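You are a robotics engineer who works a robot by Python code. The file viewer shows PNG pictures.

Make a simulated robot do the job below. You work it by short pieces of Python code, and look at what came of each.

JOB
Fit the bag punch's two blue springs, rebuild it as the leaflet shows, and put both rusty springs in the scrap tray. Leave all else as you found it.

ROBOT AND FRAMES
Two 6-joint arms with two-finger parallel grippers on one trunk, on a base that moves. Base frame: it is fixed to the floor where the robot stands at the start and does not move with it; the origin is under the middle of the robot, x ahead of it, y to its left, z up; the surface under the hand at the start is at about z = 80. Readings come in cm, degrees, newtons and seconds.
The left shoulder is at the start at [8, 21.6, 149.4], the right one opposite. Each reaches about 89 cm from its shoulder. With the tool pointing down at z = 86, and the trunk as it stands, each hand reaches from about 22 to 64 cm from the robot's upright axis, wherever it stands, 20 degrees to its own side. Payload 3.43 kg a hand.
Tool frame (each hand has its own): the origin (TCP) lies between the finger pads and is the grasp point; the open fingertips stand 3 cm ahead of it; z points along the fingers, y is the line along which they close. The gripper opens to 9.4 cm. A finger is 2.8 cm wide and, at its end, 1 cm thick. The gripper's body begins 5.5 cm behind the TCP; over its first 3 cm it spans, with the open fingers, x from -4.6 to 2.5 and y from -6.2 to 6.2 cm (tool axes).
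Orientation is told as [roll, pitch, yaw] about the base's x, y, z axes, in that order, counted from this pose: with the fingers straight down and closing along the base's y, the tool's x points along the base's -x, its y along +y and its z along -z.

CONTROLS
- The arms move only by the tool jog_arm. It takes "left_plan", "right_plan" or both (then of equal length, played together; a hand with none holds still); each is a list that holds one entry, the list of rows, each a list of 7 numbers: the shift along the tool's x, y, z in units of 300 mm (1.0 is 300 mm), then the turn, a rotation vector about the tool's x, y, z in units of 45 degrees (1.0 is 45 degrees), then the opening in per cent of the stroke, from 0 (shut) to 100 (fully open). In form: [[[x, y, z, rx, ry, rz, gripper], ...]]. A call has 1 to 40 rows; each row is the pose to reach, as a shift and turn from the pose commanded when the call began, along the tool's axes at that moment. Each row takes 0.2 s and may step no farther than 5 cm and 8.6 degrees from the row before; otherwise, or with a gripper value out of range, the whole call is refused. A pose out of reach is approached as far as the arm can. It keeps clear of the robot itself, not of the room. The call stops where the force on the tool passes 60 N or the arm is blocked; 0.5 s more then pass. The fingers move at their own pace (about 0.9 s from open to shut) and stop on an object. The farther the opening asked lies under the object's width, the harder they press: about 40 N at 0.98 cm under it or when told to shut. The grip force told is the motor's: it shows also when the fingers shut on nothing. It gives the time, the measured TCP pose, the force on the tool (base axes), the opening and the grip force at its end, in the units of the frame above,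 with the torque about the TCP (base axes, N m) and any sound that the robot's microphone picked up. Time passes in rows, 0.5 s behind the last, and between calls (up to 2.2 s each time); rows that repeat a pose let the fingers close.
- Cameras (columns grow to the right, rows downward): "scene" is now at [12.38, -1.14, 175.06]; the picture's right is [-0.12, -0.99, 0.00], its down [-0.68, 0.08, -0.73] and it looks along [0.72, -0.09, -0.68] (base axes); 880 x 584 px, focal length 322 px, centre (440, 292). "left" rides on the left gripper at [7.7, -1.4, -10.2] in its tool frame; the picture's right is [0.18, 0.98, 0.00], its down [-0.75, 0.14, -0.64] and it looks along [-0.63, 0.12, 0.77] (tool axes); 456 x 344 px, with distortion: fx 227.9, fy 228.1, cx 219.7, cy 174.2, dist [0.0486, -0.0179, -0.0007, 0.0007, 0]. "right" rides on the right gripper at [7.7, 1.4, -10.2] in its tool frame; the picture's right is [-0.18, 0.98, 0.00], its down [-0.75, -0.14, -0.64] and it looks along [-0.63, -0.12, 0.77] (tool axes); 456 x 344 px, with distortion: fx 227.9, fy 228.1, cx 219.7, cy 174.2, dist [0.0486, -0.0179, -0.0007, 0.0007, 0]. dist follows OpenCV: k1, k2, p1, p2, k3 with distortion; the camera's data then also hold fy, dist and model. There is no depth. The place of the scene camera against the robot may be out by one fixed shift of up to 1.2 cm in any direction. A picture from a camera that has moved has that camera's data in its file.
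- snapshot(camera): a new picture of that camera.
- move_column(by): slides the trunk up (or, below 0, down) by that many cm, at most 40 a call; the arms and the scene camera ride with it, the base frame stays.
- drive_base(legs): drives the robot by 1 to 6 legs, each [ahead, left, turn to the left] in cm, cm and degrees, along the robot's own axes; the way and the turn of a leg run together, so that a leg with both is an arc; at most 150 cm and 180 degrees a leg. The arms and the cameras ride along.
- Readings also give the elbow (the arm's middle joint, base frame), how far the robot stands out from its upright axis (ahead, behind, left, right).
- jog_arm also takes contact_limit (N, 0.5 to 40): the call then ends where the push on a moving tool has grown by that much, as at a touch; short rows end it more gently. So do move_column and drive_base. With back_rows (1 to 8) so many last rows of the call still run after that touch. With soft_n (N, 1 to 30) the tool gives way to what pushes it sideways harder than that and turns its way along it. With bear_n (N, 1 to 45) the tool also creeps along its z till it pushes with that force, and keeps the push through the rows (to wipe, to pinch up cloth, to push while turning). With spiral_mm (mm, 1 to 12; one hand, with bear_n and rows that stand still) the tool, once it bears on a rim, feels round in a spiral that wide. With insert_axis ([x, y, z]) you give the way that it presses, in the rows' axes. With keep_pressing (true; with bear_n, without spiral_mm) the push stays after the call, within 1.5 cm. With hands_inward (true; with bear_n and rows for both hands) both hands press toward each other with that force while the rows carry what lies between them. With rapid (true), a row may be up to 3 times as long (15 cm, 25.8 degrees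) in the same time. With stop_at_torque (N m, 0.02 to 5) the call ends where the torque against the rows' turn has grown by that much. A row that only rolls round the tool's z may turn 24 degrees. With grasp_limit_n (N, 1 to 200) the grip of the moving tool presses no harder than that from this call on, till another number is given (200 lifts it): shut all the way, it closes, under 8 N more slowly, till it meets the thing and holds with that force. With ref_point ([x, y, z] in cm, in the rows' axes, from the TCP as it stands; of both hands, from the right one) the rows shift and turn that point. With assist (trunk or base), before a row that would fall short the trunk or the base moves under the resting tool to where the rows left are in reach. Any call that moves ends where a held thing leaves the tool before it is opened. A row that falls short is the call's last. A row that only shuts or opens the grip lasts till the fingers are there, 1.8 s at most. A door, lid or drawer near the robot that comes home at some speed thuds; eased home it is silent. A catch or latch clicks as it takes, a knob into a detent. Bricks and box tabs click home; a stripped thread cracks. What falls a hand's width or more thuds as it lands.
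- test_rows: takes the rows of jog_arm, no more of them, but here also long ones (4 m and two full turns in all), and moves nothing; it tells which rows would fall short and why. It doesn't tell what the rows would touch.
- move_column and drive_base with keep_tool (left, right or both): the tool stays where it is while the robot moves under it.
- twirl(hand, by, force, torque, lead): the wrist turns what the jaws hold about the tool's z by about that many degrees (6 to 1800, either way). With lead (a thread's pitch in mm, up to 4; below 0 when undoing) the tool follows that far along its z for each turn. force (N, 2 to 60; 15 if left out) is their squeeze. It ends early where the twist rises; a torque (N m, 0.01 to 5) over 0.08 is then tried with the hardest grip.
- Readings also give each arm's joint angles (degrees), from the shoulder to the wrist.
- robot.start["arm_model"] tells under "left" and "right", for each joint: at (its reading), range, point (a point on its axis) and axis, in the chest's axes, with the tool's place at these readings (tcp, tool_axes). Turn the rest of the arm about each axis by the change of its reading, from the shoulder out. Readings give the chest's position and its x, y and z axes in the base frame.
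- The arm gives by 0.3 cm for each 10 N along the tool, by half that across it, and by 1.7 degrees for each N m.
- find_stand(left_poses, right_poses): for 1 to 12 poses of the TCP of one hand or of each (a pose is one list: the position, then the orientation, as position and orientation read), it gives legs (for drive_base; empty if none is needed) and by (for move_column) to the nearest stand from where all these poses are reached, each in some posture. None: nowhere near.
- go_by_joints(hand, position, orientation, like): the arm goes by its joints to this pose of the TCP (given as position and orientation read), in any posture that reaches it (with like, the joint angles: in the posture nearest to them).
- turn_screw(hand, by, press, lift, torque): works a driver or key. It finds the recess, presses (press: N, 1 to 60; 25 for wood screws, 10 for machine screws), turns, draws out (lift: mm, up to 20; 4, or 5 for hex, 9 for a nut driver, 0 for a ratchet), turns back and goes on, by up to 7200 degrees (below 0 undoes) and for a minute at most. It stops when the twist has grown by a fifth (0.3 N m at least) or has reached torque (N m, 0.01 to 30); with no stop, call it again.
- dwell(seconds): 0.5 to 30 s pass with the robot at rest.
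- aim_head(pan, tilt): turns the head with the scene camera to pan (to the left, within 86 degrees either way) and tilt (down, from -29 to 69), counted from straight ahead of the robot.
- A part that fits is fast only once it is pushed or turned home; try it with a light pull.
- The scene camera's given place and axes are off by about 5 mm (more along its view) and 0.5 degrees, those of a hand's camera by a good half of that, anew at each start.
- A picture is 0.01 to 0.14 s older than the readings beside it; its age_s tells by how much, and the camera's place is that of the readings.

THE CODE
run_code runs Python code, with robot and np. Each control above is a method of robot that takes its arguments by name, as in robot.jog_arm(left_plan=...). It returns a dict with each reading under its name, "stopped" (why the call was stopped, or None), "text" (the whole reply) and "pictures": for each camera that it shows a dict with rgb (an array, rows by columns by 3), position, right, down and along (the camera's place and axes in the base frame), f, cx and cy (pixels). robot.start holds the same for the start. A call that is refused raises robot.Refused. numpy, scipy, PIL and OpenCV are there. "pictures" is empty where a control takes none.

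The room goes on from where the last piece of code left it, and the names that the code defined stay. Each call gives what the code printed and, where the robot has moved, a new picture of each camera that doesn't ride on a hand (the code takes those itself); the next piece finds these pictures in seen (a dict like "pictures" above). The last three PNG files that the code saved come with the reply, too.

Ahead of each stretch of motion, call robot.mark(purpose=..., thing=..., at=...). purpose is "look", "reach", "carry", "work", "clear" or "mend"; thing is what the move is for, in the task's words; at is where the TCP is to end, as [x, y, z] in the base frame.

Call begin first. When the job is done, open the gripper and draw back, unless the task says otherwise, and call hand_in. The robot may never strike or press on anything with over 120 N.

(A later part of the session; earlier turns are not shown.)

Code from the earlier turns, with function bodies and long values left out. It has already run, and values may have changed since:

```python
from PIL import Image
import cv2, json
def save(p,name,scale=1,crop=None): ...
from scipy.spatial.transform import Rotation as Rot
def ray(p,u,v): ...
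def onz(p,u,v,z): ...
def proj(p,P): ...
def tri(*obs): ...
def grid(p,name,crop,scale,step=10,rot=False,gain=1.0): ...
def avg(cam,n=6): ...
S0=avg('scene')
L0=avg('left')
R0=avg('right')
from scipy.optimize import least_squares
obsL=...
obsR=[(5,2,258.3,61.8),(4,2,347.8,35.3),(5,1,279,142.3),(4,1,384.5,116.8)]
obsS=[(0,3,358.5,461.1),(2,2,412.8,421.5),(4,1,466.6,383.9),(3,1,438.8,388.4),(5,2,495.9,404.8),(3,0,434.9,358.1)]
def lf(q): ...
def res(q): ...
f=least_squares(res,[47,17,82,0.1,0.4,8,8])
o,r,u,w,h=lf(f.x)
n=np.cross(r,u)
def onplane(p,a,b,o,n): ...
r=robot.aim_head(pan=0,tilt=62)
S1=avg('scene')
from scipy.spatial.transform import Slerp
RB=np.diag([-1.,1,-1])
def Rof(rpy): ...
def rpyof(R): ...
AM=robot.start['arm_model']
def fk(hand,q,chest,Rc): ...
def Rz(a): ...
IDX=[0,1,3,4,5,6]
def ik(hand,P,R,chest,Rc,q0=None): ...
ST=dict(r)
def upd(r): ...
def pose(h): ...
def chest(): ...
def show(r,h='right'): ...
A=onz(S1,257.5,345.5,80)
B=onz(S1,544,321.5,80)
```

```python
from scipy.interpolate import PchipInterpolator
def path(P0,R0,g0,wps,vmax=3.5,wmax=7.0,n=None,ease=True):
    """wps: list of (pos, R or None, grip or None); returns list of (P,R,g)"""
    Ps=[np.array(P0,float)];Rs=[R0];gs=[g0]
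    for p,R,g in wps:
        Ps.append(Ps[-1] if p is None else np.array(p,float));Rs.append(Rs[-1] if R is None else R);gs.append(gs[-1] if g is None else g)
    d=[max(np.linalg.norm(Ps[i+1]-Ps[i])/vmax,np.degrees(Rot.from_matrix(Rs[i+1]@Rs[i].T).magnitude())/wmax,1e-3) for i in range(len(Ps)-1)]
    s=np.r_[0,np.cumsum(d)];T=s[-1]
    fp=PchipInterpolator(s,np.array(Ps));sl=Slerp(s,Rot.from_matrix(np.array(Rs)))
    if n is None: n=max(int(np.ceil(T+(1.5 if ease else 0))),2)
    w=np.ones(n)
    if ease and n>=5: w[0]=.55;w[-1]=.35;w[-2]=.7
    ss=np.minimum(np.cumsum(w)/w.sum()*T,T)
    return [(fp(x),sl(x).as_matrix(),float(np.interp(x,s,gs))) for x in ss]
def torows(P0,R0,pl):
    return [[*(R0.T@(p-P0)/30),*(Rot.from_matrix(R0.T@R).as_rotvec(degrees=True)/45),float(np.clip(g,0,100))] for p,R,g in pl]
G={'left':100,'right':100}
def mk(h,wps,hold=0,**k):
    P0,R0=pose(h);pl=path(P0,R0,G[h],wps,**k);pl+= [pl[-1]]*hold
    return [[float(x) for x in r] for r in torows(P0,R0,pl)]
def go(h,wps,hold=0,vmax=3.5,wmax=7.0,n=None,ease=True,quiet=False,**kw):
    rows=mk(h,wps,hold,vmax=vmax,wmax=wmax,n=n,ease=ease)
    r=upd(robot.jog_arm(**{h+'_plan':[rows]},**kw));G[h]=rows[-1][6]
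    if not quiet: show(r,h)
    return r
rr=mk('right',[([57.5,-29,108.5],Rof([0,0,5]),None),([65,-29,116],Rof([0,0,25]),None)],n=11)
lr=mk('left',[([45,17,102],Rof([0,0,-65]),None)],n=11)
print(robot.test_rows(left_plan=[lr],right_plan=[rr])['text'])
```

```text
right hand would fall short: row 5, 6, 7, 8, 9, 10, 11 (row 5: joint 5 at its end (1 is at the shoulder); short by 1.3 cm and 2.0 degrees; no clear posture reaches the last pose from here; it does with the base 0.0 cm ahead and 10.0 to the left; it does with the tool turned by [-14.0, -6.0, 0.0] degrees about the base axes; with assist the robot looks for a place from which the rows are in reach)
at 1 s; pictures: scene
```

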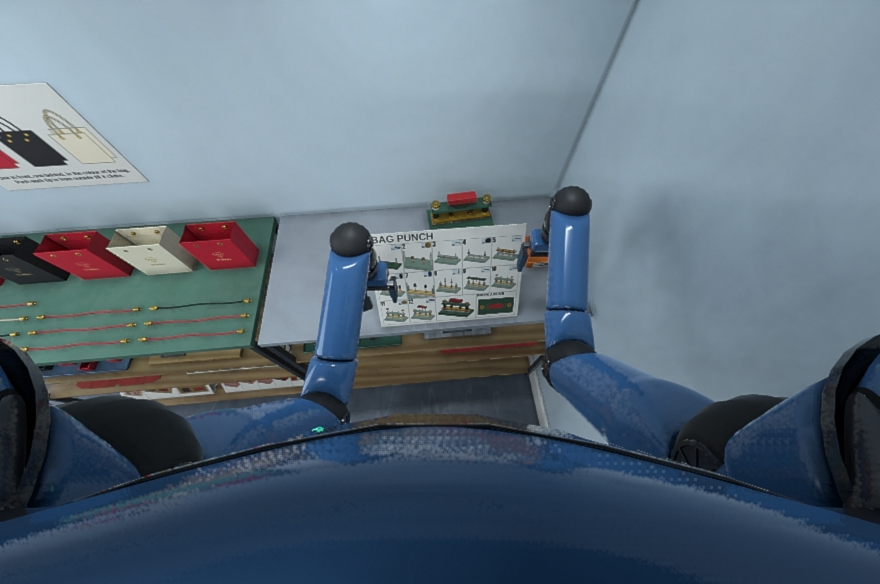

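```python
rr=mk('right',[([58,-29,108.5],Rof([0,-10,3]),None),([67,-29,116],Rof([0,-18,12]),None)],n=11)
lr=mk('left',[([45.5,17,102],Rof([0,0,-65]),None)],n=11)
t=robot.test_rows(left_plan=[lr],right_plan=[rr])['text'];print(t)
if 'short' not in t:
    robot.mark(purpose='look',thing='bag punch behind the leaflet, and room for the base',at=[67,-29,116])
    r=upd(robot.jog_arm(left_plan=[lr],right_plan=[rr]));show(r);show(r,'left');print(r['stands out'])
    L1=avg('left');R1=avg('right')
    grid(L1,'l.png',(0,0,456,344),2.5,20,gain=1.3);grid(R1,'r.png',(0,0,456,344),2.5,20,gain=1.3)
```

```text
every row is in reach
t 3.9 stop None | pos [66.99, -29.0, 116.0] ori [0.1, -18.1, 11.9] F [0.0, -0.8, 0.2] T [0.01, 0.01, -0.01] w 9.4 ff 0.1 q [9.5, 36.2, 0.0, 85.0, 6.9, -104.3, -18.8] elb [32.17, -25.7, 122.23] chest [0.03, -0.05, 149.33]
   >> ["left joints allow a turn about the tool's z of: [110.0, -230.0]", "right joints allow a turn about the tool's z of: [190.0, -150.0]"]
t 3.9 stop None | pos [45.55, 17.17, 101.85] ori [-0.1, 0.2, -64.9] F [0.6, 0.0, 0.3] T [0.0, 0.01, 0.02] w 9.4 ff 0.0 q [-6.7, 5.5, 0.0, 107.1, 0.1, -112.8, -58.2] elb [14.77, 20.76, 113.77] chest [0.03, -0.05, 149.33]
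   >> ["left joints allow a turn about the tool's z of: [110.0, -230.0]", "right joints allow a turn about the tool's z of: [190.0, -150.0]"]
[70.3, 33.2, 30.4, 35.9]
at 4 s; pictures: scene, l.png, r.png
```

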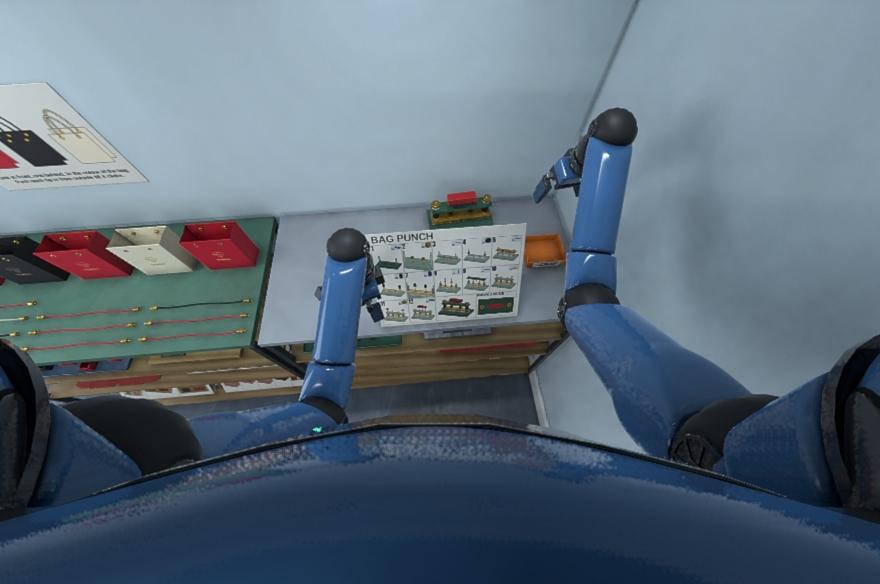

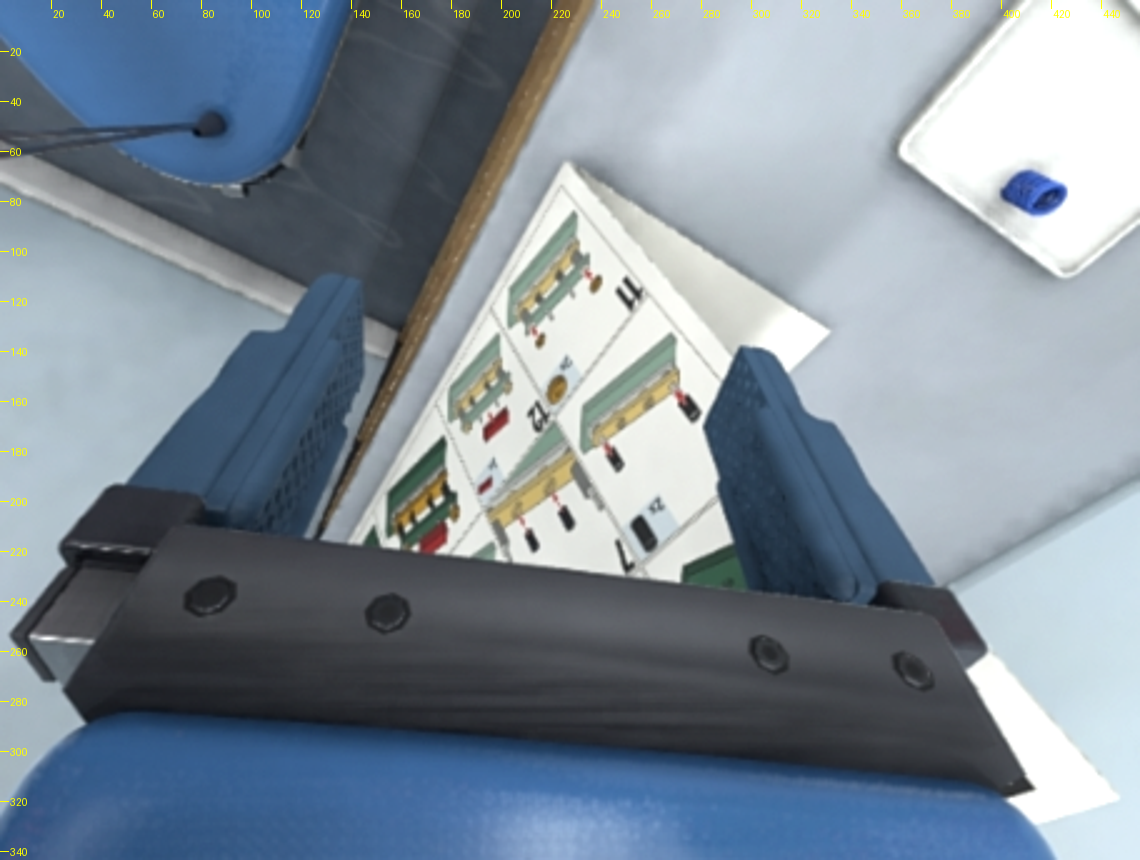

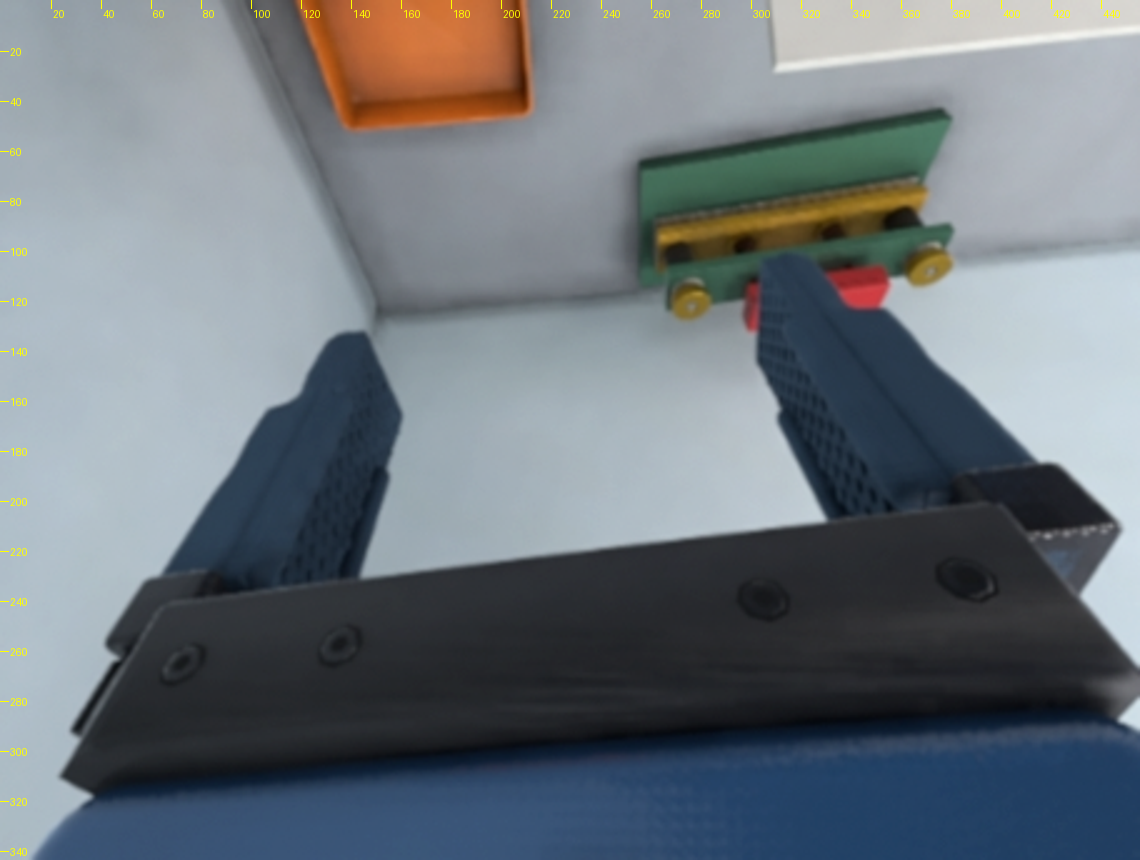

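```python
for z in (10,20,30):
    print(z,[onz(L1,u,v,z)[:2].round(1).tolist() for u,v in [(139,2),(131,25),(122,48),(112,63),(98,72),(80,74),(60,68),(45,58),(25,38),(2,17)]])
print('wheel',onz(L1,95,76,5),onz(L1,118,64,5))
print('nutR',tri((S0,454.5,313.3),(S1,486.5,197.5),(R1,275.5,121.5)))
print('nutL',tri((S0,406.3,323.8),(S1,435.5,203.5),(R1,371,107.5)))
print('base corners',[onz(R1,u,v,81) for u,v in[(255.5,65),(379.5,46.5),(256,113)]])
print('wall',onz(R1,150,127,80),onz(R1,455,98,80),onz(R1,100,20,80))
print('tray',[onz(R1,u,v,83) for u,v in[(138,51),(212,45)]],tri((R1,138,51),(R0,170,211)),tri((R1,212,45),(R0,233,199)))
print('spring',tri((L1,419,77),(L0,273,192.5)))
print('dish',tri((L1,425,110),(L0,256,210)),tri((L1,359,60),(L0,270,156)))
print('leaf foot',onz(L1,331,131.5,80.3),'top corner',onplane(L1,446,318,o,n),'r1',onplane(R1,310,28,o,n),onz(R1,310,28,80.3))
print('shelf edge',[onz(L1,233,2,z) for z in(15,40,60)],[onz(L1,160,138,z) for z in (15,40,60)],'table',onz(L1,236,0,80),onz(L1,131,213,80))
grid(R1,'r.png',(245,30,395,140),8,10,gain=1.4)
grid(L1,'l.png',(350,0,456,120),8,10,gain=1.0)
```

```text
10 [[21.2, 1.7], [21.5, -6.4], [21.4, -15.7], [20.1, -23.4], [16.5, -30.3], [10.8, -35.6], [3.6, -38.0], [-2.0, -37.5], [-9.4, -34.4], [-17.1, -31.8]]
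20 [[23.2, 3.9], [23.4, -3.5], [23.4, -11.9], [22.1, -18.8], [19.0, -25.0], [13.7, -29.8], [7.3, -32.0], [2.2, -31.5], [-4.5, -28.7], [-11.4, -26.4]]
30 [[25.1, 6.0], [25.3, -0.5], [25.3, -8.0], [24.2, -14.2], [21.4, -19.8], [16.7, -24.0], [10.9, -25.9], [6.4, -25.6], [0.5, -23.0], [-5.7, -20.9]]
wheel [ 14.78 -35.46   5.  ] [ 21.24 -24.59   5.  ]
nutR (array([ 89.74, -15.73,  90.76]), [0.24, 0.21, 0.4])
nutL (array([86.37,  1.53, 91.32]), [0.23, 0.29, 0.48])
base corners [array([ 83.41, -19.45,  81.  ]), array([80.18,  3.69, 81.  ]), array([ 95.9 , -17.22,  81.  ])]
wall [101.02 -44.23  80.  ] [93.71 31.84 80.  ] [ 76.17 -46.66  80.  ]
tray [array([ 79.52, -41.07,  83.  ]), array([ 78.43, -28.2 ,  83.  ])] (array([ 79.29, -40.9 ,  83.45]), [0.05, 0.05]) (array([ 78.14, -28.21,  83.55]), [0.01, 0.01])
spring (array([66.14, 30.12, 82.4 ]), [0.12, 0.12])
dish (array([71.76, 28.57, 81.96]), [0.25, 0.25]) (array([58.93, 27.22, 81.55]), [0.02, 0.02])
leaf foot [65.27 19.11 80.3 ] top corner [ 60.95  18.8  106.6 ] r1 [ 64.32 -22.61 107.08] [ 77.11 -10.66  80.3 ]
shelf edge [array([47.71, 21.31, 15.  ]), array([46.  , 21.89, 40.  ]), array([44.64, 22.35, 60.  ])] [array([ 50.96, -40.62,  15.  ]), array([ 48.42, -24.07,  40.  ]), array([ 46.38, -10.83,  60.  ])] table [43.44 23.13 80.  ] [ 47.58 -17.72  80.  ]
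at 4 s; pictures: r.png, l.png
```

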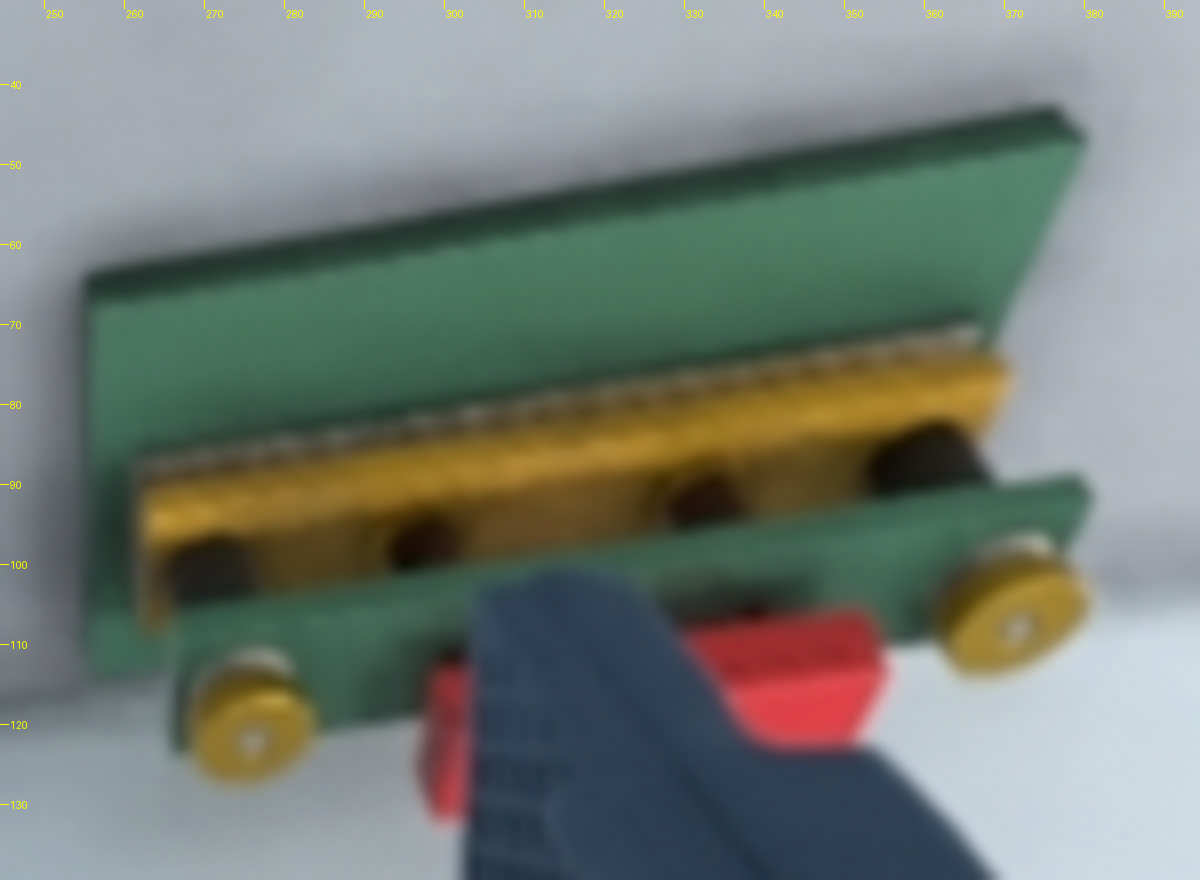

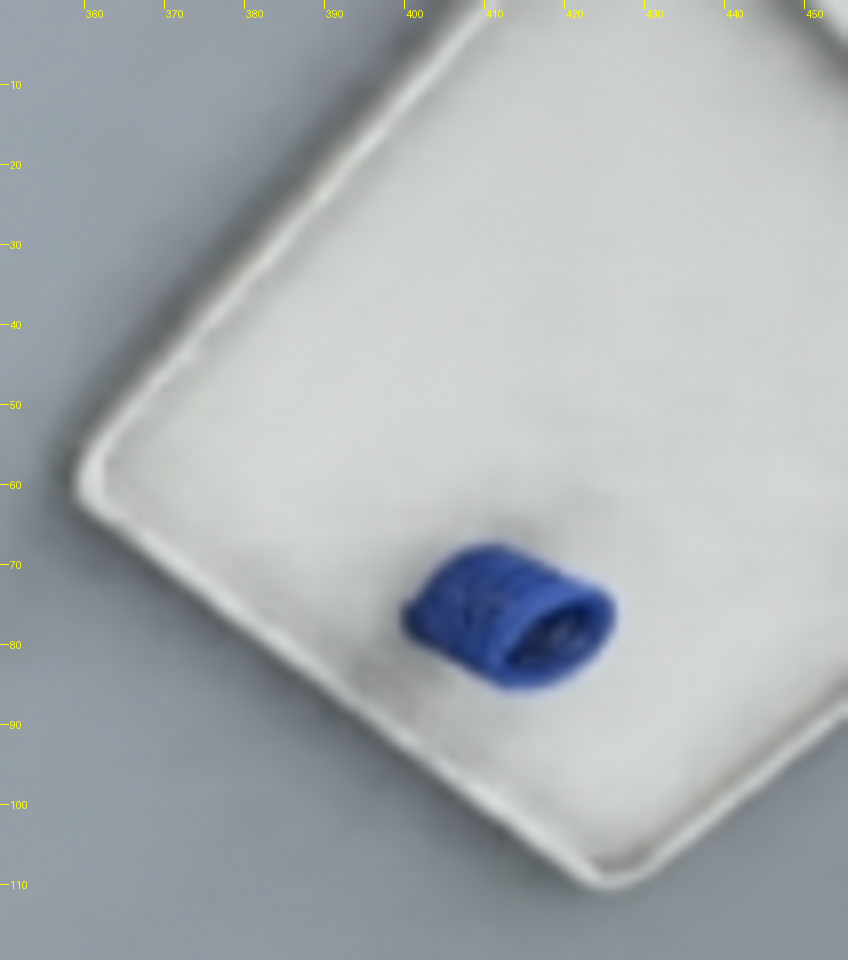

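```python
S2=avg('scene')
sc=3;crop=(280,90,720,470)
im=np.array(Image.fromarray(S2['rgb']).crop(crop).resize(((crop[2]-crop[0])*sc,(crop[3]-crop[1])*sc),Image.BICUBIC)).copy()
for h in('left','right'):
    tcp,Rt,pts=fk(h,ST[h+'_joint angles'],*chest());print(h,tcp,ST[h+'_position'],pts[3],ST[h+'_elbow'])
    for i,rad in((3,4.5),(4,3.8),(5,4.0),(6,3.5)):
        c=proj(S2,pts[i])[0];d=np.linalg.norm(pts[i]-S2['position']);a=(pts[i]-S2['position'])/d
        e1=np.cross(a,[0,0,1]);e1/=np.linalg.norm(e1);e2=np.cross(a,e1)
        cir=proj(S2,[pts[i]+rad*(np.cos(t)*e1+np.sin(t)*e2) for t in np.linspace(0,6.283,40)])
        cv2.polylines(im,[((cir+.5-crop[:2])*sc).astype(np.int32)],True,(255,255,0),1)
        cv2.circle(im,tuple(((c+.5-crop[:2])*sc).astype(int)),3,(255,0,0),-1)
Image.fromarray(im).save('s.png')
for e in(2,10,20,30):
    q=[0,30,0,e,0,0,0];_,_,pts=fk('left',q,np.zeros(3),np.eye(3));print(e,np.linalg.norm(pts[5]-pts[1]))
```

```text
left [ 45.55  17.08 101.91] [45.55, 17.17, 101.85] [ 15.1   20.68 113.62] [14.77, 20.76, 113.77]
right [ 66.93 -29.05 116.07] [66.99, -29.0, 116.0] [ 32.05 -25.64 122.28] [32.17, -25.7, 122.23]
2 68.12427837958026
10 68.39244192596493
20 68.26107663181558
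30 67.61243224689282
at 4 s; pictures: s.png
```

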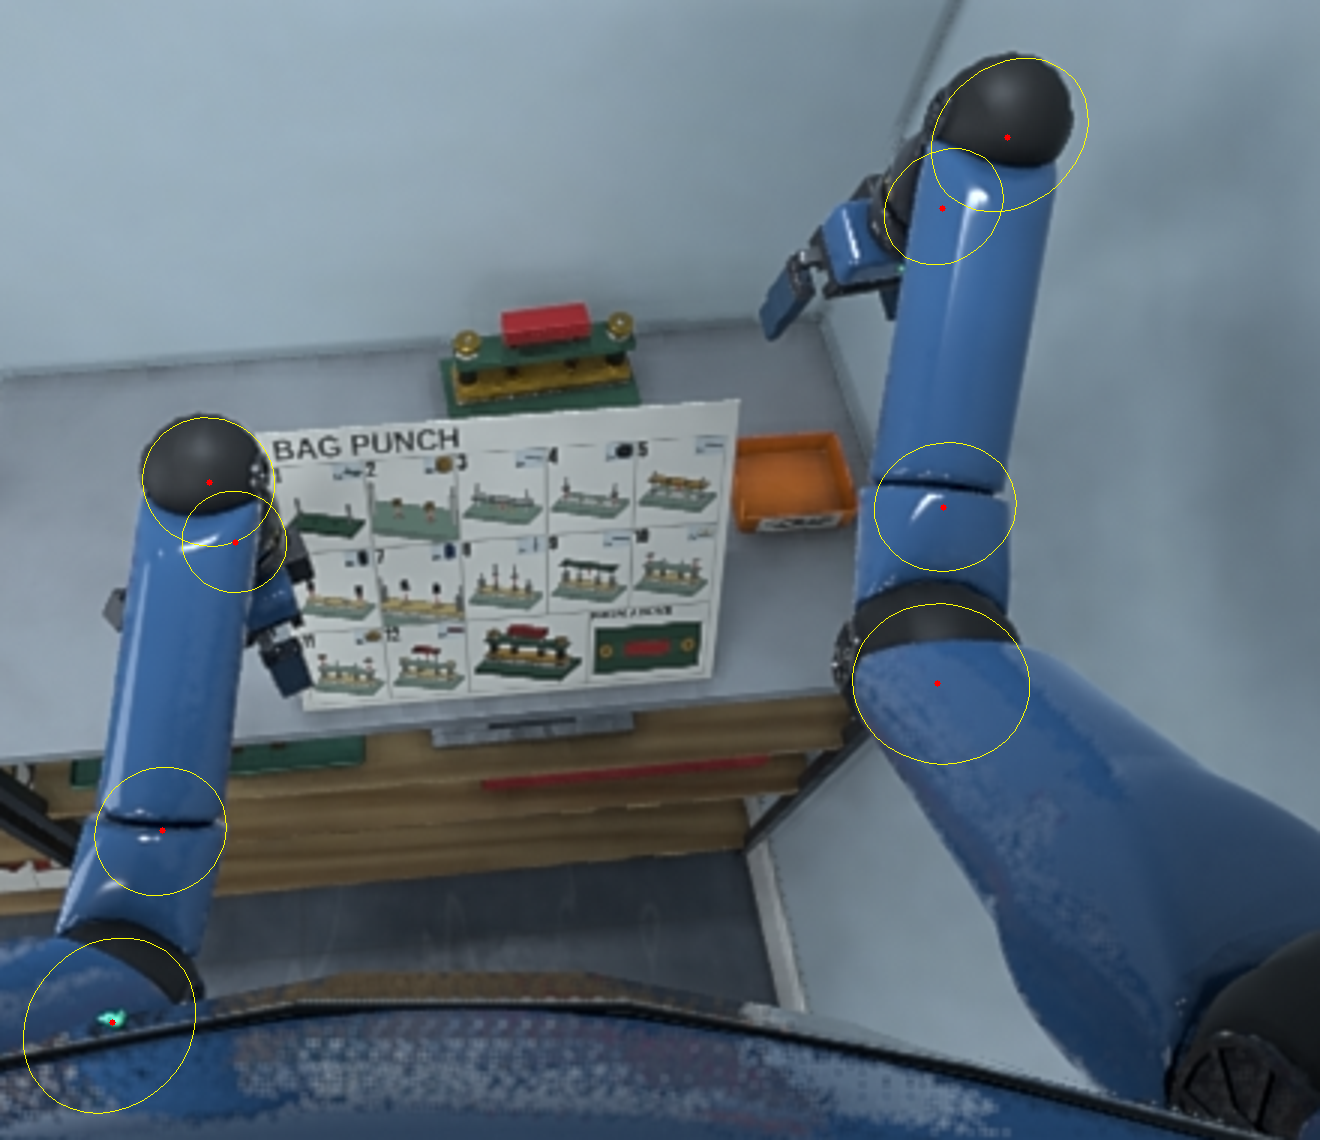

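```python
LB=np.array([46.7,17.6,81.0]);LT=np.array([61.3,18.8,107.3]);LR=np.array([64.4,-22.7,107.3])
eu=(LT-LB);Lh=np.linalg.norm(eu);eu/=Lh;er=LR-LT;er-=eu*(er@eu);Lw=np.linalg.norm(er);er/=Lw;en=np.cross(er,eu)
def dleaf(P):
    d=np.atleast_2d(P)-LB;a=d@er;b=d@eu;c=d@en
    return np.sqrt((a-np.clip(a,0,Lw))**2+(b-np.clip(b,0,Lh))**2+c**2)
WB0=np.array([100.8,-44.2]);WBn=np.array([-np.cos(np.radians(5.3)),-np.sin(np.radians(5.3))]);WRn=np.array([-np.sin(np.radians(5.3)),np.cos(np.radians(5.3))])
def dwall(P):
    d=np.atleast_2d(P)[:,:2]-WB0;return np.minimum(d@WBn,d@WRn)
def spheres(hand,q,ch,Rc):
    tcp,Rt,pts=fk(hand,q,ch,Rc);S=[];t=np.linspace(0,1,12)[:,None]
    for a,b,r0,r1 in((pts[1],pts[3],5.5,4.4),(pts[3],pts[4],4.4,3.7),(pts[4],pts[5],3.7,3.7),(pts[5],tcp-Rt[:,2]*9,4.0,4.0)):
        S.append(np.c_[a+(b-a)*t,r0+(r1-r0)*t])
    sy=-1.4 if hand=='left' else 1.4
    loc=[[7.7,sy,-10.5,2.2],[5,sy,-11.5,2.2]]+[[x,y,z,1.2] for x in(-3.6,1.5) for y in(-5.2,0,5.2) for z in(-6.5,-10)]+[[0,y,z,1.2] for y in(-5.2,5.2) for z in(-3,0,2)]
    loc=np.array(loc);S.append(np.c_[loc[:,:3]@Rt.T+tcp,loc[:,3]])
    return np.vstack(S)
def clear(hand,q,ch,Rc):
    S=spheres(hand,q,ch,Rc);return (dleaf(S[:,:3])-S[:,3]).min(),(dwall(S[:,:3])-S[:,3]).min()
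def ik2(hand,P,R,ch,Rc):
    w=Rc.T@(P-R[:,2]*20.5-ch)-np.array(AM[hand]['point'][1]);az=np.degrees(np.arctan2(w[1],w[0]))
    yaw=rpyof(Rc.T@R)[2]
    q0=[az if hand=='left' else -az,30,0,50,0,-75,(yaw-az+180)%360-180 if hand=='left' else (yaw-az+180)%360-180]
    best=None
    for s in(1,-1):
        q00=list(q0);q00[6]*=s;q,e=ik(hand,P,R,ch,Rc,q00)
        if best is None or e<best[1]: best=(q,e)
        if e<.02: break
    return best
tn=np.array([np.cos(np.radians(5.3)),np.sin(np.radians(5.3))]);tl=np.array([-tn[1],tn[0]]);E0=np.array([46.2,0.0])
def stand(hand,theta,gap,ysh):
    hd=5.3+theta;Rc=Rz(hd);sh=E0-tn*gap+tl*ysh
    ax=sh-(Rc@np.array(AM[hand]['point'][1]))[:2];return ax,Rc
keys={'nutL':(86.4,1.5,[91,93,99]),'nutR':(89.7,-15.7,[91,93,99]),'sprA':(87.4,-3.8,[87,90,95,101]),'sprB':(88.7,-10.4,[87,90,95,101])}
for hand,theta,gap,ysh in(('left',0,18,2),('left',-15,15.2,-2),('left',-30,13.3,-4),('left',-45,12.5,-4),('left',-90,10.3,-4)):
    ax,Rc=stand(hand,theta,gap,ysh);print(hand,theta,'axis',ax)
    for zs in(134,138,141,144,147,150):
        ch=np.r_[ax,zs];out=[]
        for k,(x,y,zz) in keys.items():
            c=[]
            for z in zz:
                q,e=ik2(hand,np.array([x,y,z]),Rof([0,0,0]),ch,Rc)
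                c.append('%4.1f'%clear(hand,q,ch,Rc)[0] if e<.05 and q[3]>22 else '   x')
            out.append(k+' '+' '.join(c))
        print('  ',zs,' | '.join(out))
```

```text
left 0 axis [ 22.15 -21.89]
   134 nutL -3.4 -2.8 -0.6 | nutR  3.1  3.0  4.2 | sprA -3.4 -2.8 -1.3  0.9 | sprB -0.5 -0.5  0.6  2.6
   138 nutL -0.7 -0.2  1.9 | nutR    x    x  7.1 | sprA  0.2  0.3  1.4  3.4 | sprB    x  3.4  3.5  5.2
   141 nutL  1.6  2.0  3.8 | nutR    x    x  9.6 | sprA    x  3.0  3.6  5.4 | sprB    x    x  6.0  7.3
   144 nutL  4.2  4.3  5.8 | nutR    x    x    x | sprA    x    x  5.8  7.3 | sprB    x    x  9.1  9.4
   147 nutL    x  7.3  7.8 | nutR    x    x    x | sprA    x    x  8.7  9.4 | sprB    x    x    x 11.7
   150 nutL    x    x 10.2 | nutR    x    x    x | sprA    x    x    x 11.7 | sprB    x    x    x 14.9
left -15 axis [ 19.76 -23.31]
   134 nutL -3.8 -3.8    x | nutR -2.1 -1.6  0.2 | sprA -3.7 -3.8 -3.5    x | sprB -3.7 -3.5 -2.5    x
   138 nutL -2.6 -2.0  0.0 | nutR  1.2  1.5  2.9 | sprA -3.0 -2.4 -0.9  1.1 | sprB -1.2 -0.9  0.3  2.1
   141 nutL -0.5 -0.0  2.0 | nutR  4.0  4.0  5.1 | sprA -0.4 -0.1  1.1  3.1 | sprB  1.9  1.7  2.5  4.2
   144 nutL  1.7  2.1  3.9 | nutR  7.7  6.9  7.4 | sprA  2.6  2.4  3.3  5.1 | sprB    x  4.5  4.7  6.3
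   147 nutL  4.2  4.4  5.9 | nutR    x    x  9.7 | sprA    x  5.3  5.5  7.1 | sprB    x    x  7.2  8.4
   150 nutL  7.6  7.1  8.0 | nutR    x    x 12.4 | sprA    x    x  8.0  9.1 | sprB    x    x 10.3 10.5
left -30 axis [ 17.07 -21.48]
   134 nutL -3.7 -3.8    x | nutR -3.8 -3.5 -1.7 | sprA -4.0 -4.0 -3.9    x | sprB -3.6 -3.6 -3.6    x
   138 nutL -3.5 -3.1 -1.0 | nutR -0.9 -0.5  1.1 | sprA -3.7 -3.6 -2.1    x | sprB -3.1 -2.6 -1.2  0.6
   141 nutL -1.6 -1.0  0.9 | nutR  1.5  1.8  3.2 | sprA -1.9 -1.4 -0.1  1.8 | sprB -0.5 -0.2  0.9  2.7
   144 nutL  0.6  1.1  2.9 | nutR  4.2  4.3  5.4 | sprA  0.7  0.9  2.0  3.9 | sprB  2.5  2.3  3.1  4.8
   147 nutL  2.9  3.2  4.9 | nutR  7.4  7.0  7.7 | sprA  3.7  3.4  4.2  5.9 | sprB    x  5.1  5.4  6.9
   150 nutL  5.5  5.6  6.9 | nutR    x 10.7 10.0 | sprA    x  6.5  6.4  8.0 | sprB    x    x  7.8  9.0
left -45 axis [ 14.21 -16.64]
   134 nutL -4.0 -3.9    x | nutR -4.0 -4.0    x | sprA -3.7 -3.7 -3.7    x | sprB -3.9 -3.9 -4.0    x
   138 nutL -3.8 -3.5    x | nutR -1.5 -1.1  0.5 | sprA -3.5 -3.6 -2.5    x | sprB -3.6 -3.1 -1.7    x
   141 nutL -2.0 -1.4  0.5 | nutR  0.9  1.2  2.7 | sprA -2.4 -1.8 -0.5  1.4 | sprB -1.1 -0.7  0.4  2.2
   144 nutL  0.1  0.7  2.5 | nutR  3.5  3.7  4.9 | sprA  0.1  0.4  1.6  3.5 | sprB  1.7  1.7  2.6  4.3
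   147 nutL  2.4  2.8  4.6 | nutR  6.5  6.3  7.1 | sprA  2.9  2.8  3.7  5.5 | sprB  5.3  4.4  4.9  6.4
   150 nutL  4.9  5.1  6.6 | nutR    x  9.4  9.4 | sprA    x  5.6  5.9  7.6 | sprB    x  7.9  7.2  8.5
left -90 axis [14.1   1.01]
   134 nutL -4.0 -4.0    x | nutR -4.0 -3.9    x | sprA -4.0 -3.9    x    x | sprB -3.9 -4.0    x    x
   138 nutL -3.6 -3.6    x | nutR -2.8 -2.5 -0.9 | sprA -3.9 -4.0 -3.5    x | sprB -3.8 -3.7 -2.9    x
   141 nutL -2.9 -2.4 -0.5 | nutR -0.5 -0.2  1.3 | sprA -3.6 -3.0 -1.5    x | sprB -2.5 -2.0 -0.7  0.9
   144 nutL -0.9 -0.3  1.6 | nutR  1.9  2.2  3.5 | sprA -1.2 -0.7  0.6  2.4 | sprB  0.1  0.4  1.4  3.1
   147 nutL  1.3  1.8  3.6 | nutR  4.6  4.7  5.8 | sprA  1.3  1.6  2.7  4.5 | sprB  3.0  2.9  3.7  5.2
   150 nutL  3.6  3.9  5.6 | nutR  7.5  7.3  8.0 | sprA  4.3  4.0  4.8  6.6 | sprB  6.6  5.6  5.9  7.4
at 4 s; pictures: none, as the robot has not moved
```

```python
def Rt(yaw,tilt=0): return Rz(yaw)@Rof([0,-tilt,0])
def ev(hand,P,R,ch,Rc):
    q,e=ik2(hand,np.array(P,float),R,ch,Rc)
    if e>.05: return '    x   '
    c=clear(hand,q,ch,Rc);return '%4.1f/%3d'%(c[0],q[3])
ops=[('left','nutL',86.4,1.5,[91.5,93,97],Rt(8)),('right','nutR',89.7,-15.7,[91.5,93,97],Rt(8)),('left','nutR',89.7,-15.7,[91.5,93,97],Rt(8)),
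('left','pad',88,-7.1,[91,94,100],Rt(-82)),('right','pad',88,-7.1,[91,94,100],Rt(98)),
('left','sprA0',87.4,-3.8,[87,90,98],Rt(8)),('left','sprA15',87.4,-3.8,[87,90,98],Rt(8,15)),('left','sprB15',88.7,-10.4,[87,90,98],Rt(8,15)),('left','sprB25',88.7,-10.4,[87,90,98],Rt(8,25)),
('right','pA15',87.4,-3.8,[93,96,100],Rt(8,15)),('right','pA25',87.4,-3.8,[93,96,100],Rt(8,25)),('right','pB15',88.7,-10.4,[93,96,100],Rt(8,15)),
('left','scrap',76,-32,[87,90,98],Rt(-35,20)),('left','dish',66,30,[84.5,90,98],Rt(20,20))]
for ax,hd in(((21.0,-15.5),5.3),((20.3,-15.5),0.0)):
  print(ax,hd)
  for h,nm,x,y,zz,R in ops:
    print('%5s %7s'%(h,nm),' | '.join(' '.join(ev(h,(x,y,z),R,np.r_[ax,zs],Rz(hd)) for z in zz) for zs in(136,139,142,145)))
```

```text
(21.0, -15.5) 5.3
 left    nutL -0.9/ 52 -0.4/ 54  0.9/ 60 |  1.4/ 45  1.7/ 49  2.8/ 56 |  4.0/ 37  4.0/ 42  4.9/ 51 |  8.0/ 21  7.0/ 31  7.1/ 44
right    nutR  2.6/ 37  2.7/ 41  3.5/ 49 |  5.8/ 26  5.4/ 33  5.7/ 43 |     x        x     8.1/ 36 |     x        x    11.5/ 23
 left    nutR     x        x        x    |     x        x        x    |     x        x        x    |     x        x        x   
 left     pad  2.8/ 33  3.0/ 41  4.6/ 51 |  7.3/ 15  5.6/ 33  6.6/ 47 |     x    10.0/ 15  8.8/ 41 |     x        x    11.3/ 33
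right     pad     x     5.5/ 30  6.4/ 43 |     x        x     8.6/ 38 |     x        x    11.1/ 30 |     x        x        x   
 left   sprA0  1.2/ 29  0.8/ 39  2.7/ 54 |     x     3.9/ 29  4.7/ 50 |     x        x     6.9/ 44 |     x        x     9.3/ 36
 left  sprA15 -2.9/ 56 -3.3/ 62 -1.0/ 72 | -3.1/ 49 -2.2/ 56  0.7/ 69 | -0.6/ 40 -0.1/ 49  2.5/ 65 |  3.0/ 23  2.4/ 40  4.5/ 60
 left  sprB15 -2.9/ 42 -2.3/ 49  0.7/ 62 |  0.1/ 31  0.1/ 42  2.4/ 58 |     x     3.0/ 31  4.3/ 53 |     x        x     6.4/ 47
 left  sprB25 -3.3/ 54 -3.1/ 60 -0.9/ 71 | -3.4/ 46 -2.6/ 54  0.7/ 68 | -1.1/ 35 -0.6/ 46  2.4/ 63 |     x     1.8/ 35  4.2/ 58
right    pA15 -0.6/ 51  0.4/ 56  2.2/ 61 |  1.5/ 44  2.4/ 51  3.9/ 57 |  4.1/ 36  4.5/ 44  5.7/ 52 |  8.0/ 18  7.1/ 36  7.8/ 47
right    pA25 -2.5/ 61 -1.3/ 66  0.3/ 70 | -0.9/ 56  0.3/ 61  2.0/ 67 |  0.9/ 50  2.1/ 56  3.6/ 63 |  3.0/ 41  3.9/ 50  5.4/ 58
right    pB15 -2.2/ 59 -0.9/ 64  0.8/ 68 | -0.2/ 54  0.8/ 59  2.5/ 65 |  2.1/ 48  2.8/ 54  4.2/ 61 |  4.6/ 39  5.1/ 48  6.1/ 56
 left   scrap -3.1/ 58 -2.9/ 64  2.4/ 74 | -3.3/ 51 -2.2/ 58  2.8/ 71 | -3.2/ 42 -1.4/ 51  2.8/ 67 | -2.1/ 29 -0.5/ 42  2.8/ 62
 left    dish  3.2/ 98  4.4/105  3.9/115 |  3.4/ 92  4.4/101  3.9/111 |  3.5/ 87  4.4/ 97  3.9/108 |  3.6/ 81  4.4/ 92  3.9/104
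(20.3, -15.5) 0.0
 left    nutL -1.9/ 58 -1.5/ 60 -0.1/ 65 |  0.2/ 52  0.6/ 55  1.8/ 61 |  2.5/ 45  2.8/ 49  3.8/ 57 |  5.3/ 35  5.2/ 41  5.9/ 51
right    nutR     x        x     7.4/ 29 |     x        x        x    |     x        x        x    |     x        x        x   
 left    nutR     x        x     8.1/ 28 |     x        x        x    |     x        x        x    |     x        x        x   
 left     pad  0.8/ 43  1.4/ 49  3.2/ 57 |  3.6/ 35  3.7/ 43  5.2/ 54 |  8.0/ 16  6.4/ 35  7.3/ 49 |     x    10.8/ 16  9.5/ 43
right     pad     x        x        x    |     x        x        x    |     x        x        x    |     x        x        x   
 left   sprA0 -1.0/ 40 -0.8/ 48  1.5/ 60 |  2.4/ 28  1.8/ 40  3.5/ 56 |     x     5.0/ 28  5.5/ 51 |     x        x     7.7/ 45
 left  sprA15 -3.4/ 61 -3.1/ 66 -1.7/ 77 | -3.5/ 55 -2.9/ 61 -0.0/ 73 | -1.7/ 47 -1.0/ 55  1.8/ 69 |  1.0/ 36  1.2/ 47  3.7/ 65
 left  sprB15 -3.7/ 50 -3.4/ 56 -0.3/ 67 | -1.7/ 41 -1.2/ 50  1.4/ 64 |  1.6/ 29  1.3/ 41  3.3/ 59 |     x     4.4/ 29  5.3/ 54
 left  sprB25 -3.7/ 59 -3.3/ 65 -1.6/ 76 | -3.1/ 53 -3.3/ 59 -0.0/ 72 | -2.3/ 44 -1.5/ 53  1.6/ 68 |  0.5/ 31  0.6/ 44  3.4/ 63
right    pA15  2.3/ 35  2.9/ 42  4.3/ 48 |  5.6/ 21  5.3/ 35  6.2/ 44 |     x     8.6/ 21  8.4/ 37 |     x        x    11.2/ 27
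right    pA25 -1.0/ 50  0.3/ 55  2.0/ 61 |  0.8/ 43  2.0/ 50  3.6/ 57 |  3.1/ 34  3.8/ 43  5.3/ 52 |     x     6.0/ 34  7.2/ 46
right    pB15 -0.0/ 47  1.0/ 52  2.7/ 58 |  2.3/ 40  3.0/ 47  4.4/ 54 |  5.1/ 30  5.3/ 40  6.3/ 49 |     x     8.1/ 30  8.5/ 43
 left   scrap -3.2/ 63 -3.1/ 68  2.1/ 79 | -3.3/ 57 -2.5/ 63  2.8/ 75 | -3.3/ 49 -1.7/ 57  2.8/ 71 | -2.7/ 39 -0.9/ 49  2.8/ 67
 left    dish  2.9/ 99  4.3/107  3.9/116 |  3.2/ 94  4.4/103  3.9/113 |  3.3/ 88  4.4/ 98  3.9/109 |  3.4/ 82  4.4/ 93  3.9/106
at 4 s; pictures: none, as the robot has not moved
```

```python
grid(L1,'l.png',(0,0,260,220),5,20,gain=1.6)
grid(S2,'s.png',(340,300,600,440),5,20,gain=1.6)
grid(L0,'r.png',(0,0,456,90),3,20,gain=1.4)
```

```text
at 4 s; pictures: l.png, s.png, r.png
```

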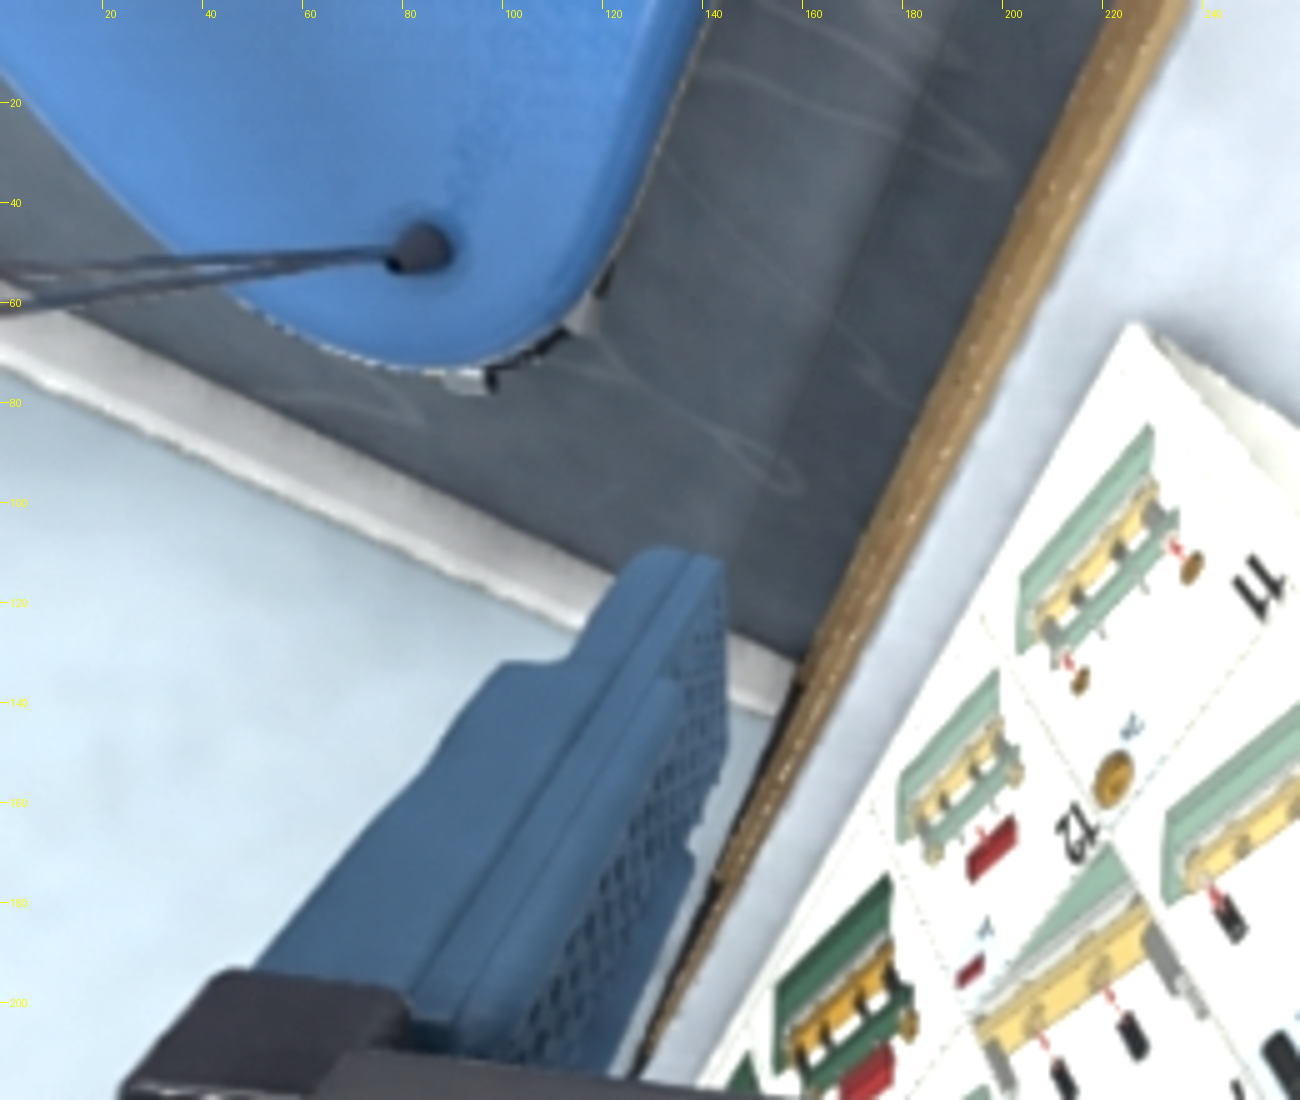

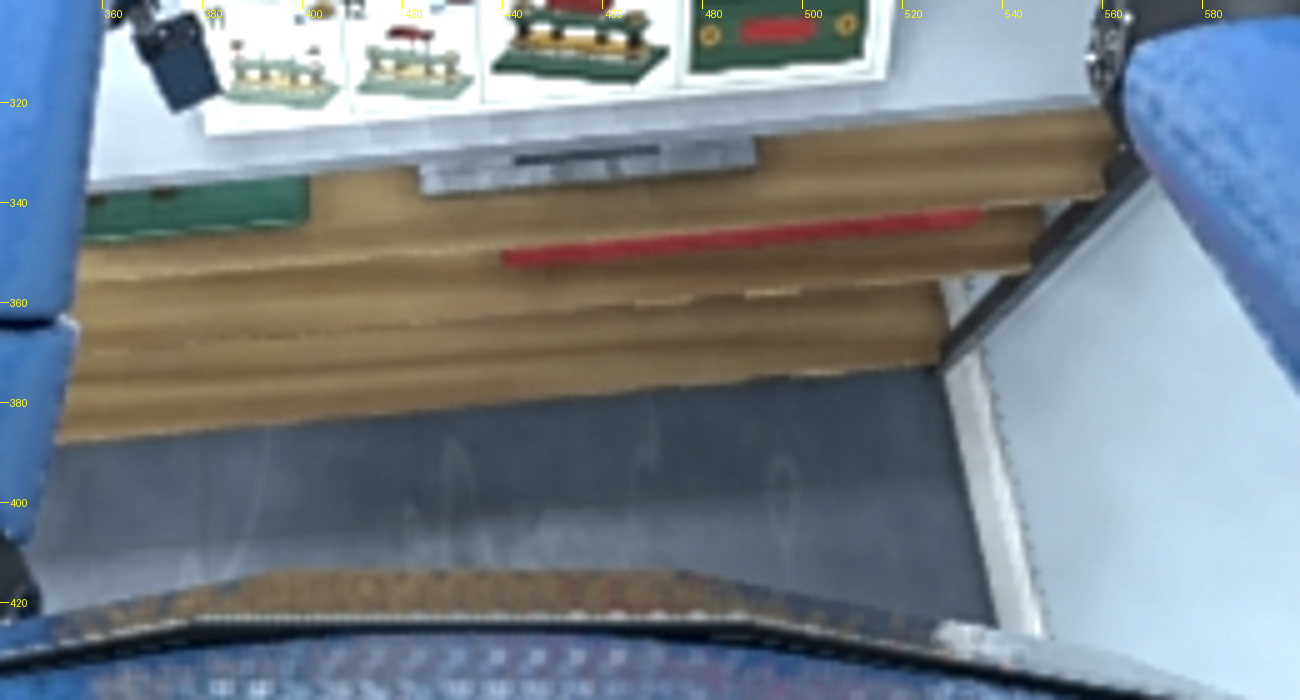

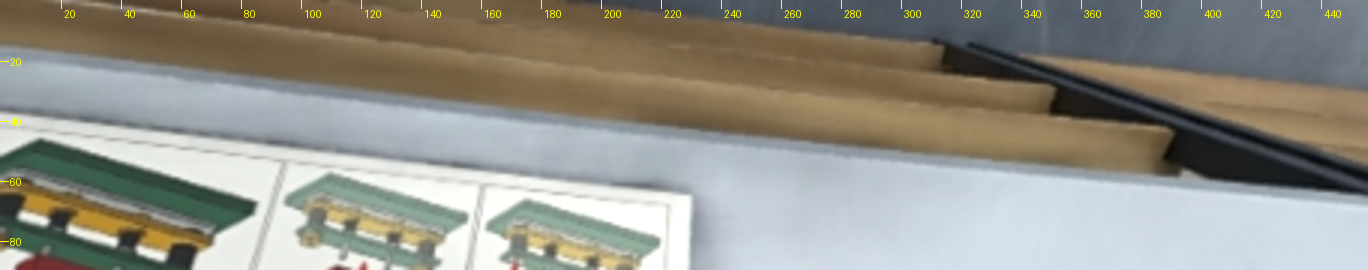

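```python
print('skirt',onz(L1,120,115,0),onz(L1,12,60,0),onz(L1,159,131,0))
for z in(2,10): print('low shelf',z,onz(L1,220,1,z),onz(L1,160,131,z),onz(S2,440,380.5,z),onz(S2,527,372.5,z))
def chk(h,wps,dz=0,verbose=True,start=None,**k):
    P0,R0=pose(h) if start is None else start
    pl=path(P0,R0,G[h],wps,**k);ch,Rc=chest();ch=ch+[0,0,dz];q=np.array(ST[h+'_joint angles'],float);out=[]
    for p,R,g in pl:
        q,e=ik(h,p,R,ch,Rc,q);c=clear(h,q,ch,Rc);out.append((e,c[0],c[1],q[3],q[5],q[6],q[4]))
    out=np.array(out)
    if verbose: print(h,'rows',len(pl),'maxerr %.2f'%out[:,0].max(),'leaf %.1f@%d'%(out[:,1].min(),out[:,1].argmin()),'wall %.1f'%out[:,2].min(),'elbow %d..%d'%(out[:,3].min(),out[:,3].max()),'J6min %d'%out[:,4].min(),'J7 %d..%d'%(out[:,5].min(),out[:,5].max()),'end leaf %.1f'%out[-1,1])
    return out
wl=[([48.5,16,110],Rof([0,-16,0])@RB.T@Rof([0,0,-70]),80),([57,13,116],Rof([0,-17,0])@RB.T@Rof([0,0,-78]),65),([66.3,8,114.5],Rof([0,0,-84]),60)]
wr=[([60,-17,117],Rt(20,22),None)]
print(chk('left',wl,n=12)[:,:2].T);chk('right',wr,n=12)
```

```text
skirt [ 29.6  -50.29   0.  ] [-17.77 -53.04   0.  ] [ 50.08 -46.86   0.  ]
low shelf 2 [44.41 18.37  2.  ] [ 50.35 -45.28   2.  ] [48.49  0.07  2.  ] [ 52.74 -45.89   2.  ]
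low shelf 10 [44.17 18.75 10.  ] [ 49.68 -40.27  10.  ] [46.69  0.07 10.  ] [ 50.74 -43.73  10.  ]
left rows 12 maxerr 0.33 leaf 4.1@11 wall 23.1 elbow 64..120 J6min -114 J7 -70..-58 end leaf 4.1
[[0.   0.   0.   0.   0.   0.27 0.07 0.18 0.33 0.   0.   0.  ]
 [5.46 6.11 6.43 6.33 5.99 6.26 6.96 7.06 6.53 5.44 4.51 4.07]]
right rows 12 maxerr 0.00 leaf 5.7@1 wall 12.0 elbow 86..106 J6min -109 J7 -18..-13 end leaf 6.7
at 4 s; pictures: none, as the robot has not moved
```

```python
def Ry(a): return Rot.from_euler('y',a,degrees=True).as_matrix()
wl=[([49,16,110],Ry(-19)@Rof([0,0,-70]),80),([58,13,116],Ry(-22)@Rof([0,0,-78]),65),([66.3,8,115],Ry(-5)@Rof([0,0,-84]),60)]
chk('left',wl,n=12)
lr=mk('left',wl,n=12);rr=mk('right',wr,n=12)
t=robot.test_rows(left_plan=[lr],right_plan=[rr])['text'];print(t)
if 'short' not in t:
    robot.mark(purpose='reach',thing='red pad of the bag punch',at=[87.5,-6,115])
    r=upd(robot.jog_arm(left_plan=[lr],right_plan=[rr]));G['left']=60;show(r);show(r,'left')
    if r['stopped'] is None:
        r=upd(robot.drive_base(legs=[[20.6,-16.3,2.0]]));print(r['text'])
        L2=avg('left');R2=avg('right')
        grid(L2,'l.png',(0,0,456,344),2.5,20,gain=1.2);grid(R2,'r.png',(0,0,456,344),2.5,20,gain=1.3)
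```

```text
left rows 12 maxerr 0.00 leaf 4.1@11 wall 23.0 elbow 70..120 J6min -112 J7 -71..-58 end leaf 4.1
every row is in reach
t 7.0 stop None | pos [59.93, -17.06, 117.02] ori [-0.1, -22.0, 20.0] F [0.5, -0.1, -0.2] T [0.0, 0.0, -0.03] w 9.4 ff 0.0 q [-2.5, 24.5, 0.0, 106.8, 6.8, -109.9, -13.9] elb [26.48, -20.79, 118.13] chest [0.02, -0.05, 149.33]
   >> ["left joints allow a turn about the tool's z of: [100.0, -240.0]", "right joints allow a turn about the tool's z of: [180.0, -150.0]"]
t 7.0 stop None | pos [66.4, 7.93, 115.06] ori [5.3, -0.5, -84.1] F [-0.9, -0.4, -0.2] T [-0.01, 0.01, -0.01] w 5.67 ff 0.0 q [-13.6, 43.3, 0.0, 71.5, -1.4, -109.6, -70.9] elb [35.04, 14.82, 125.4] chest [0.02, -0.05, 149.33]
   >> ["left joints allow a turn about the tool's z of: [100.0, -240.0]", "right joints allow a turn about the tool's z of: [180.0, -150.0]"]
time_s: 10.0
left_position: [86.98, -5.94, 115.12]
left_orientation: [5.4, -0.6, -82.2]
left_ft_force: [0.1, -0.2, -1.1]
left_torque: [-0.03, 0.03, 0.0]
left_grip_width: 5.67
left_finger_force: 0.1
left_joint angles: [-13.6, 43.3, 0.0, 71.5, -1.4, -109.6, -70.9]
left_elbow: [55.4, 0.45, 125.64]
right_position: [81.31, -30.97, 117.11]
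right_orientation: [-0.1, -22.0, 21.8]
right_ft_force: [-0.4, -0.4, -0.3]
right_torque: [-0.05, -0.01, 0.05]
right_grip_width: 9.4
right_finger_force: 0.0
right_joint angles: [-2.6, 24.5, 0.0, 106.8, 6.8, -109.9, -13.9]
right_elbow: [48.09, -36.01, 118.17]
trunk travel left (down, up): [-82.5, 1.5]
robot x, y, heading: [21.11, -16.03, 2.1]
stands out: [70.6, 37.8, 37.2, 37.1]
chest position: [20.9, -15.92, 149.29]
chest axes: [[0.9995, 0.0324, 0.001], [-0.0324, 0.9995, -0.0006], [-0.001, 0.0006, 1.0]]
head pan, tilt: [0.1, 62.0]
at 10 s; pictures: scene, l.png, r.png
```

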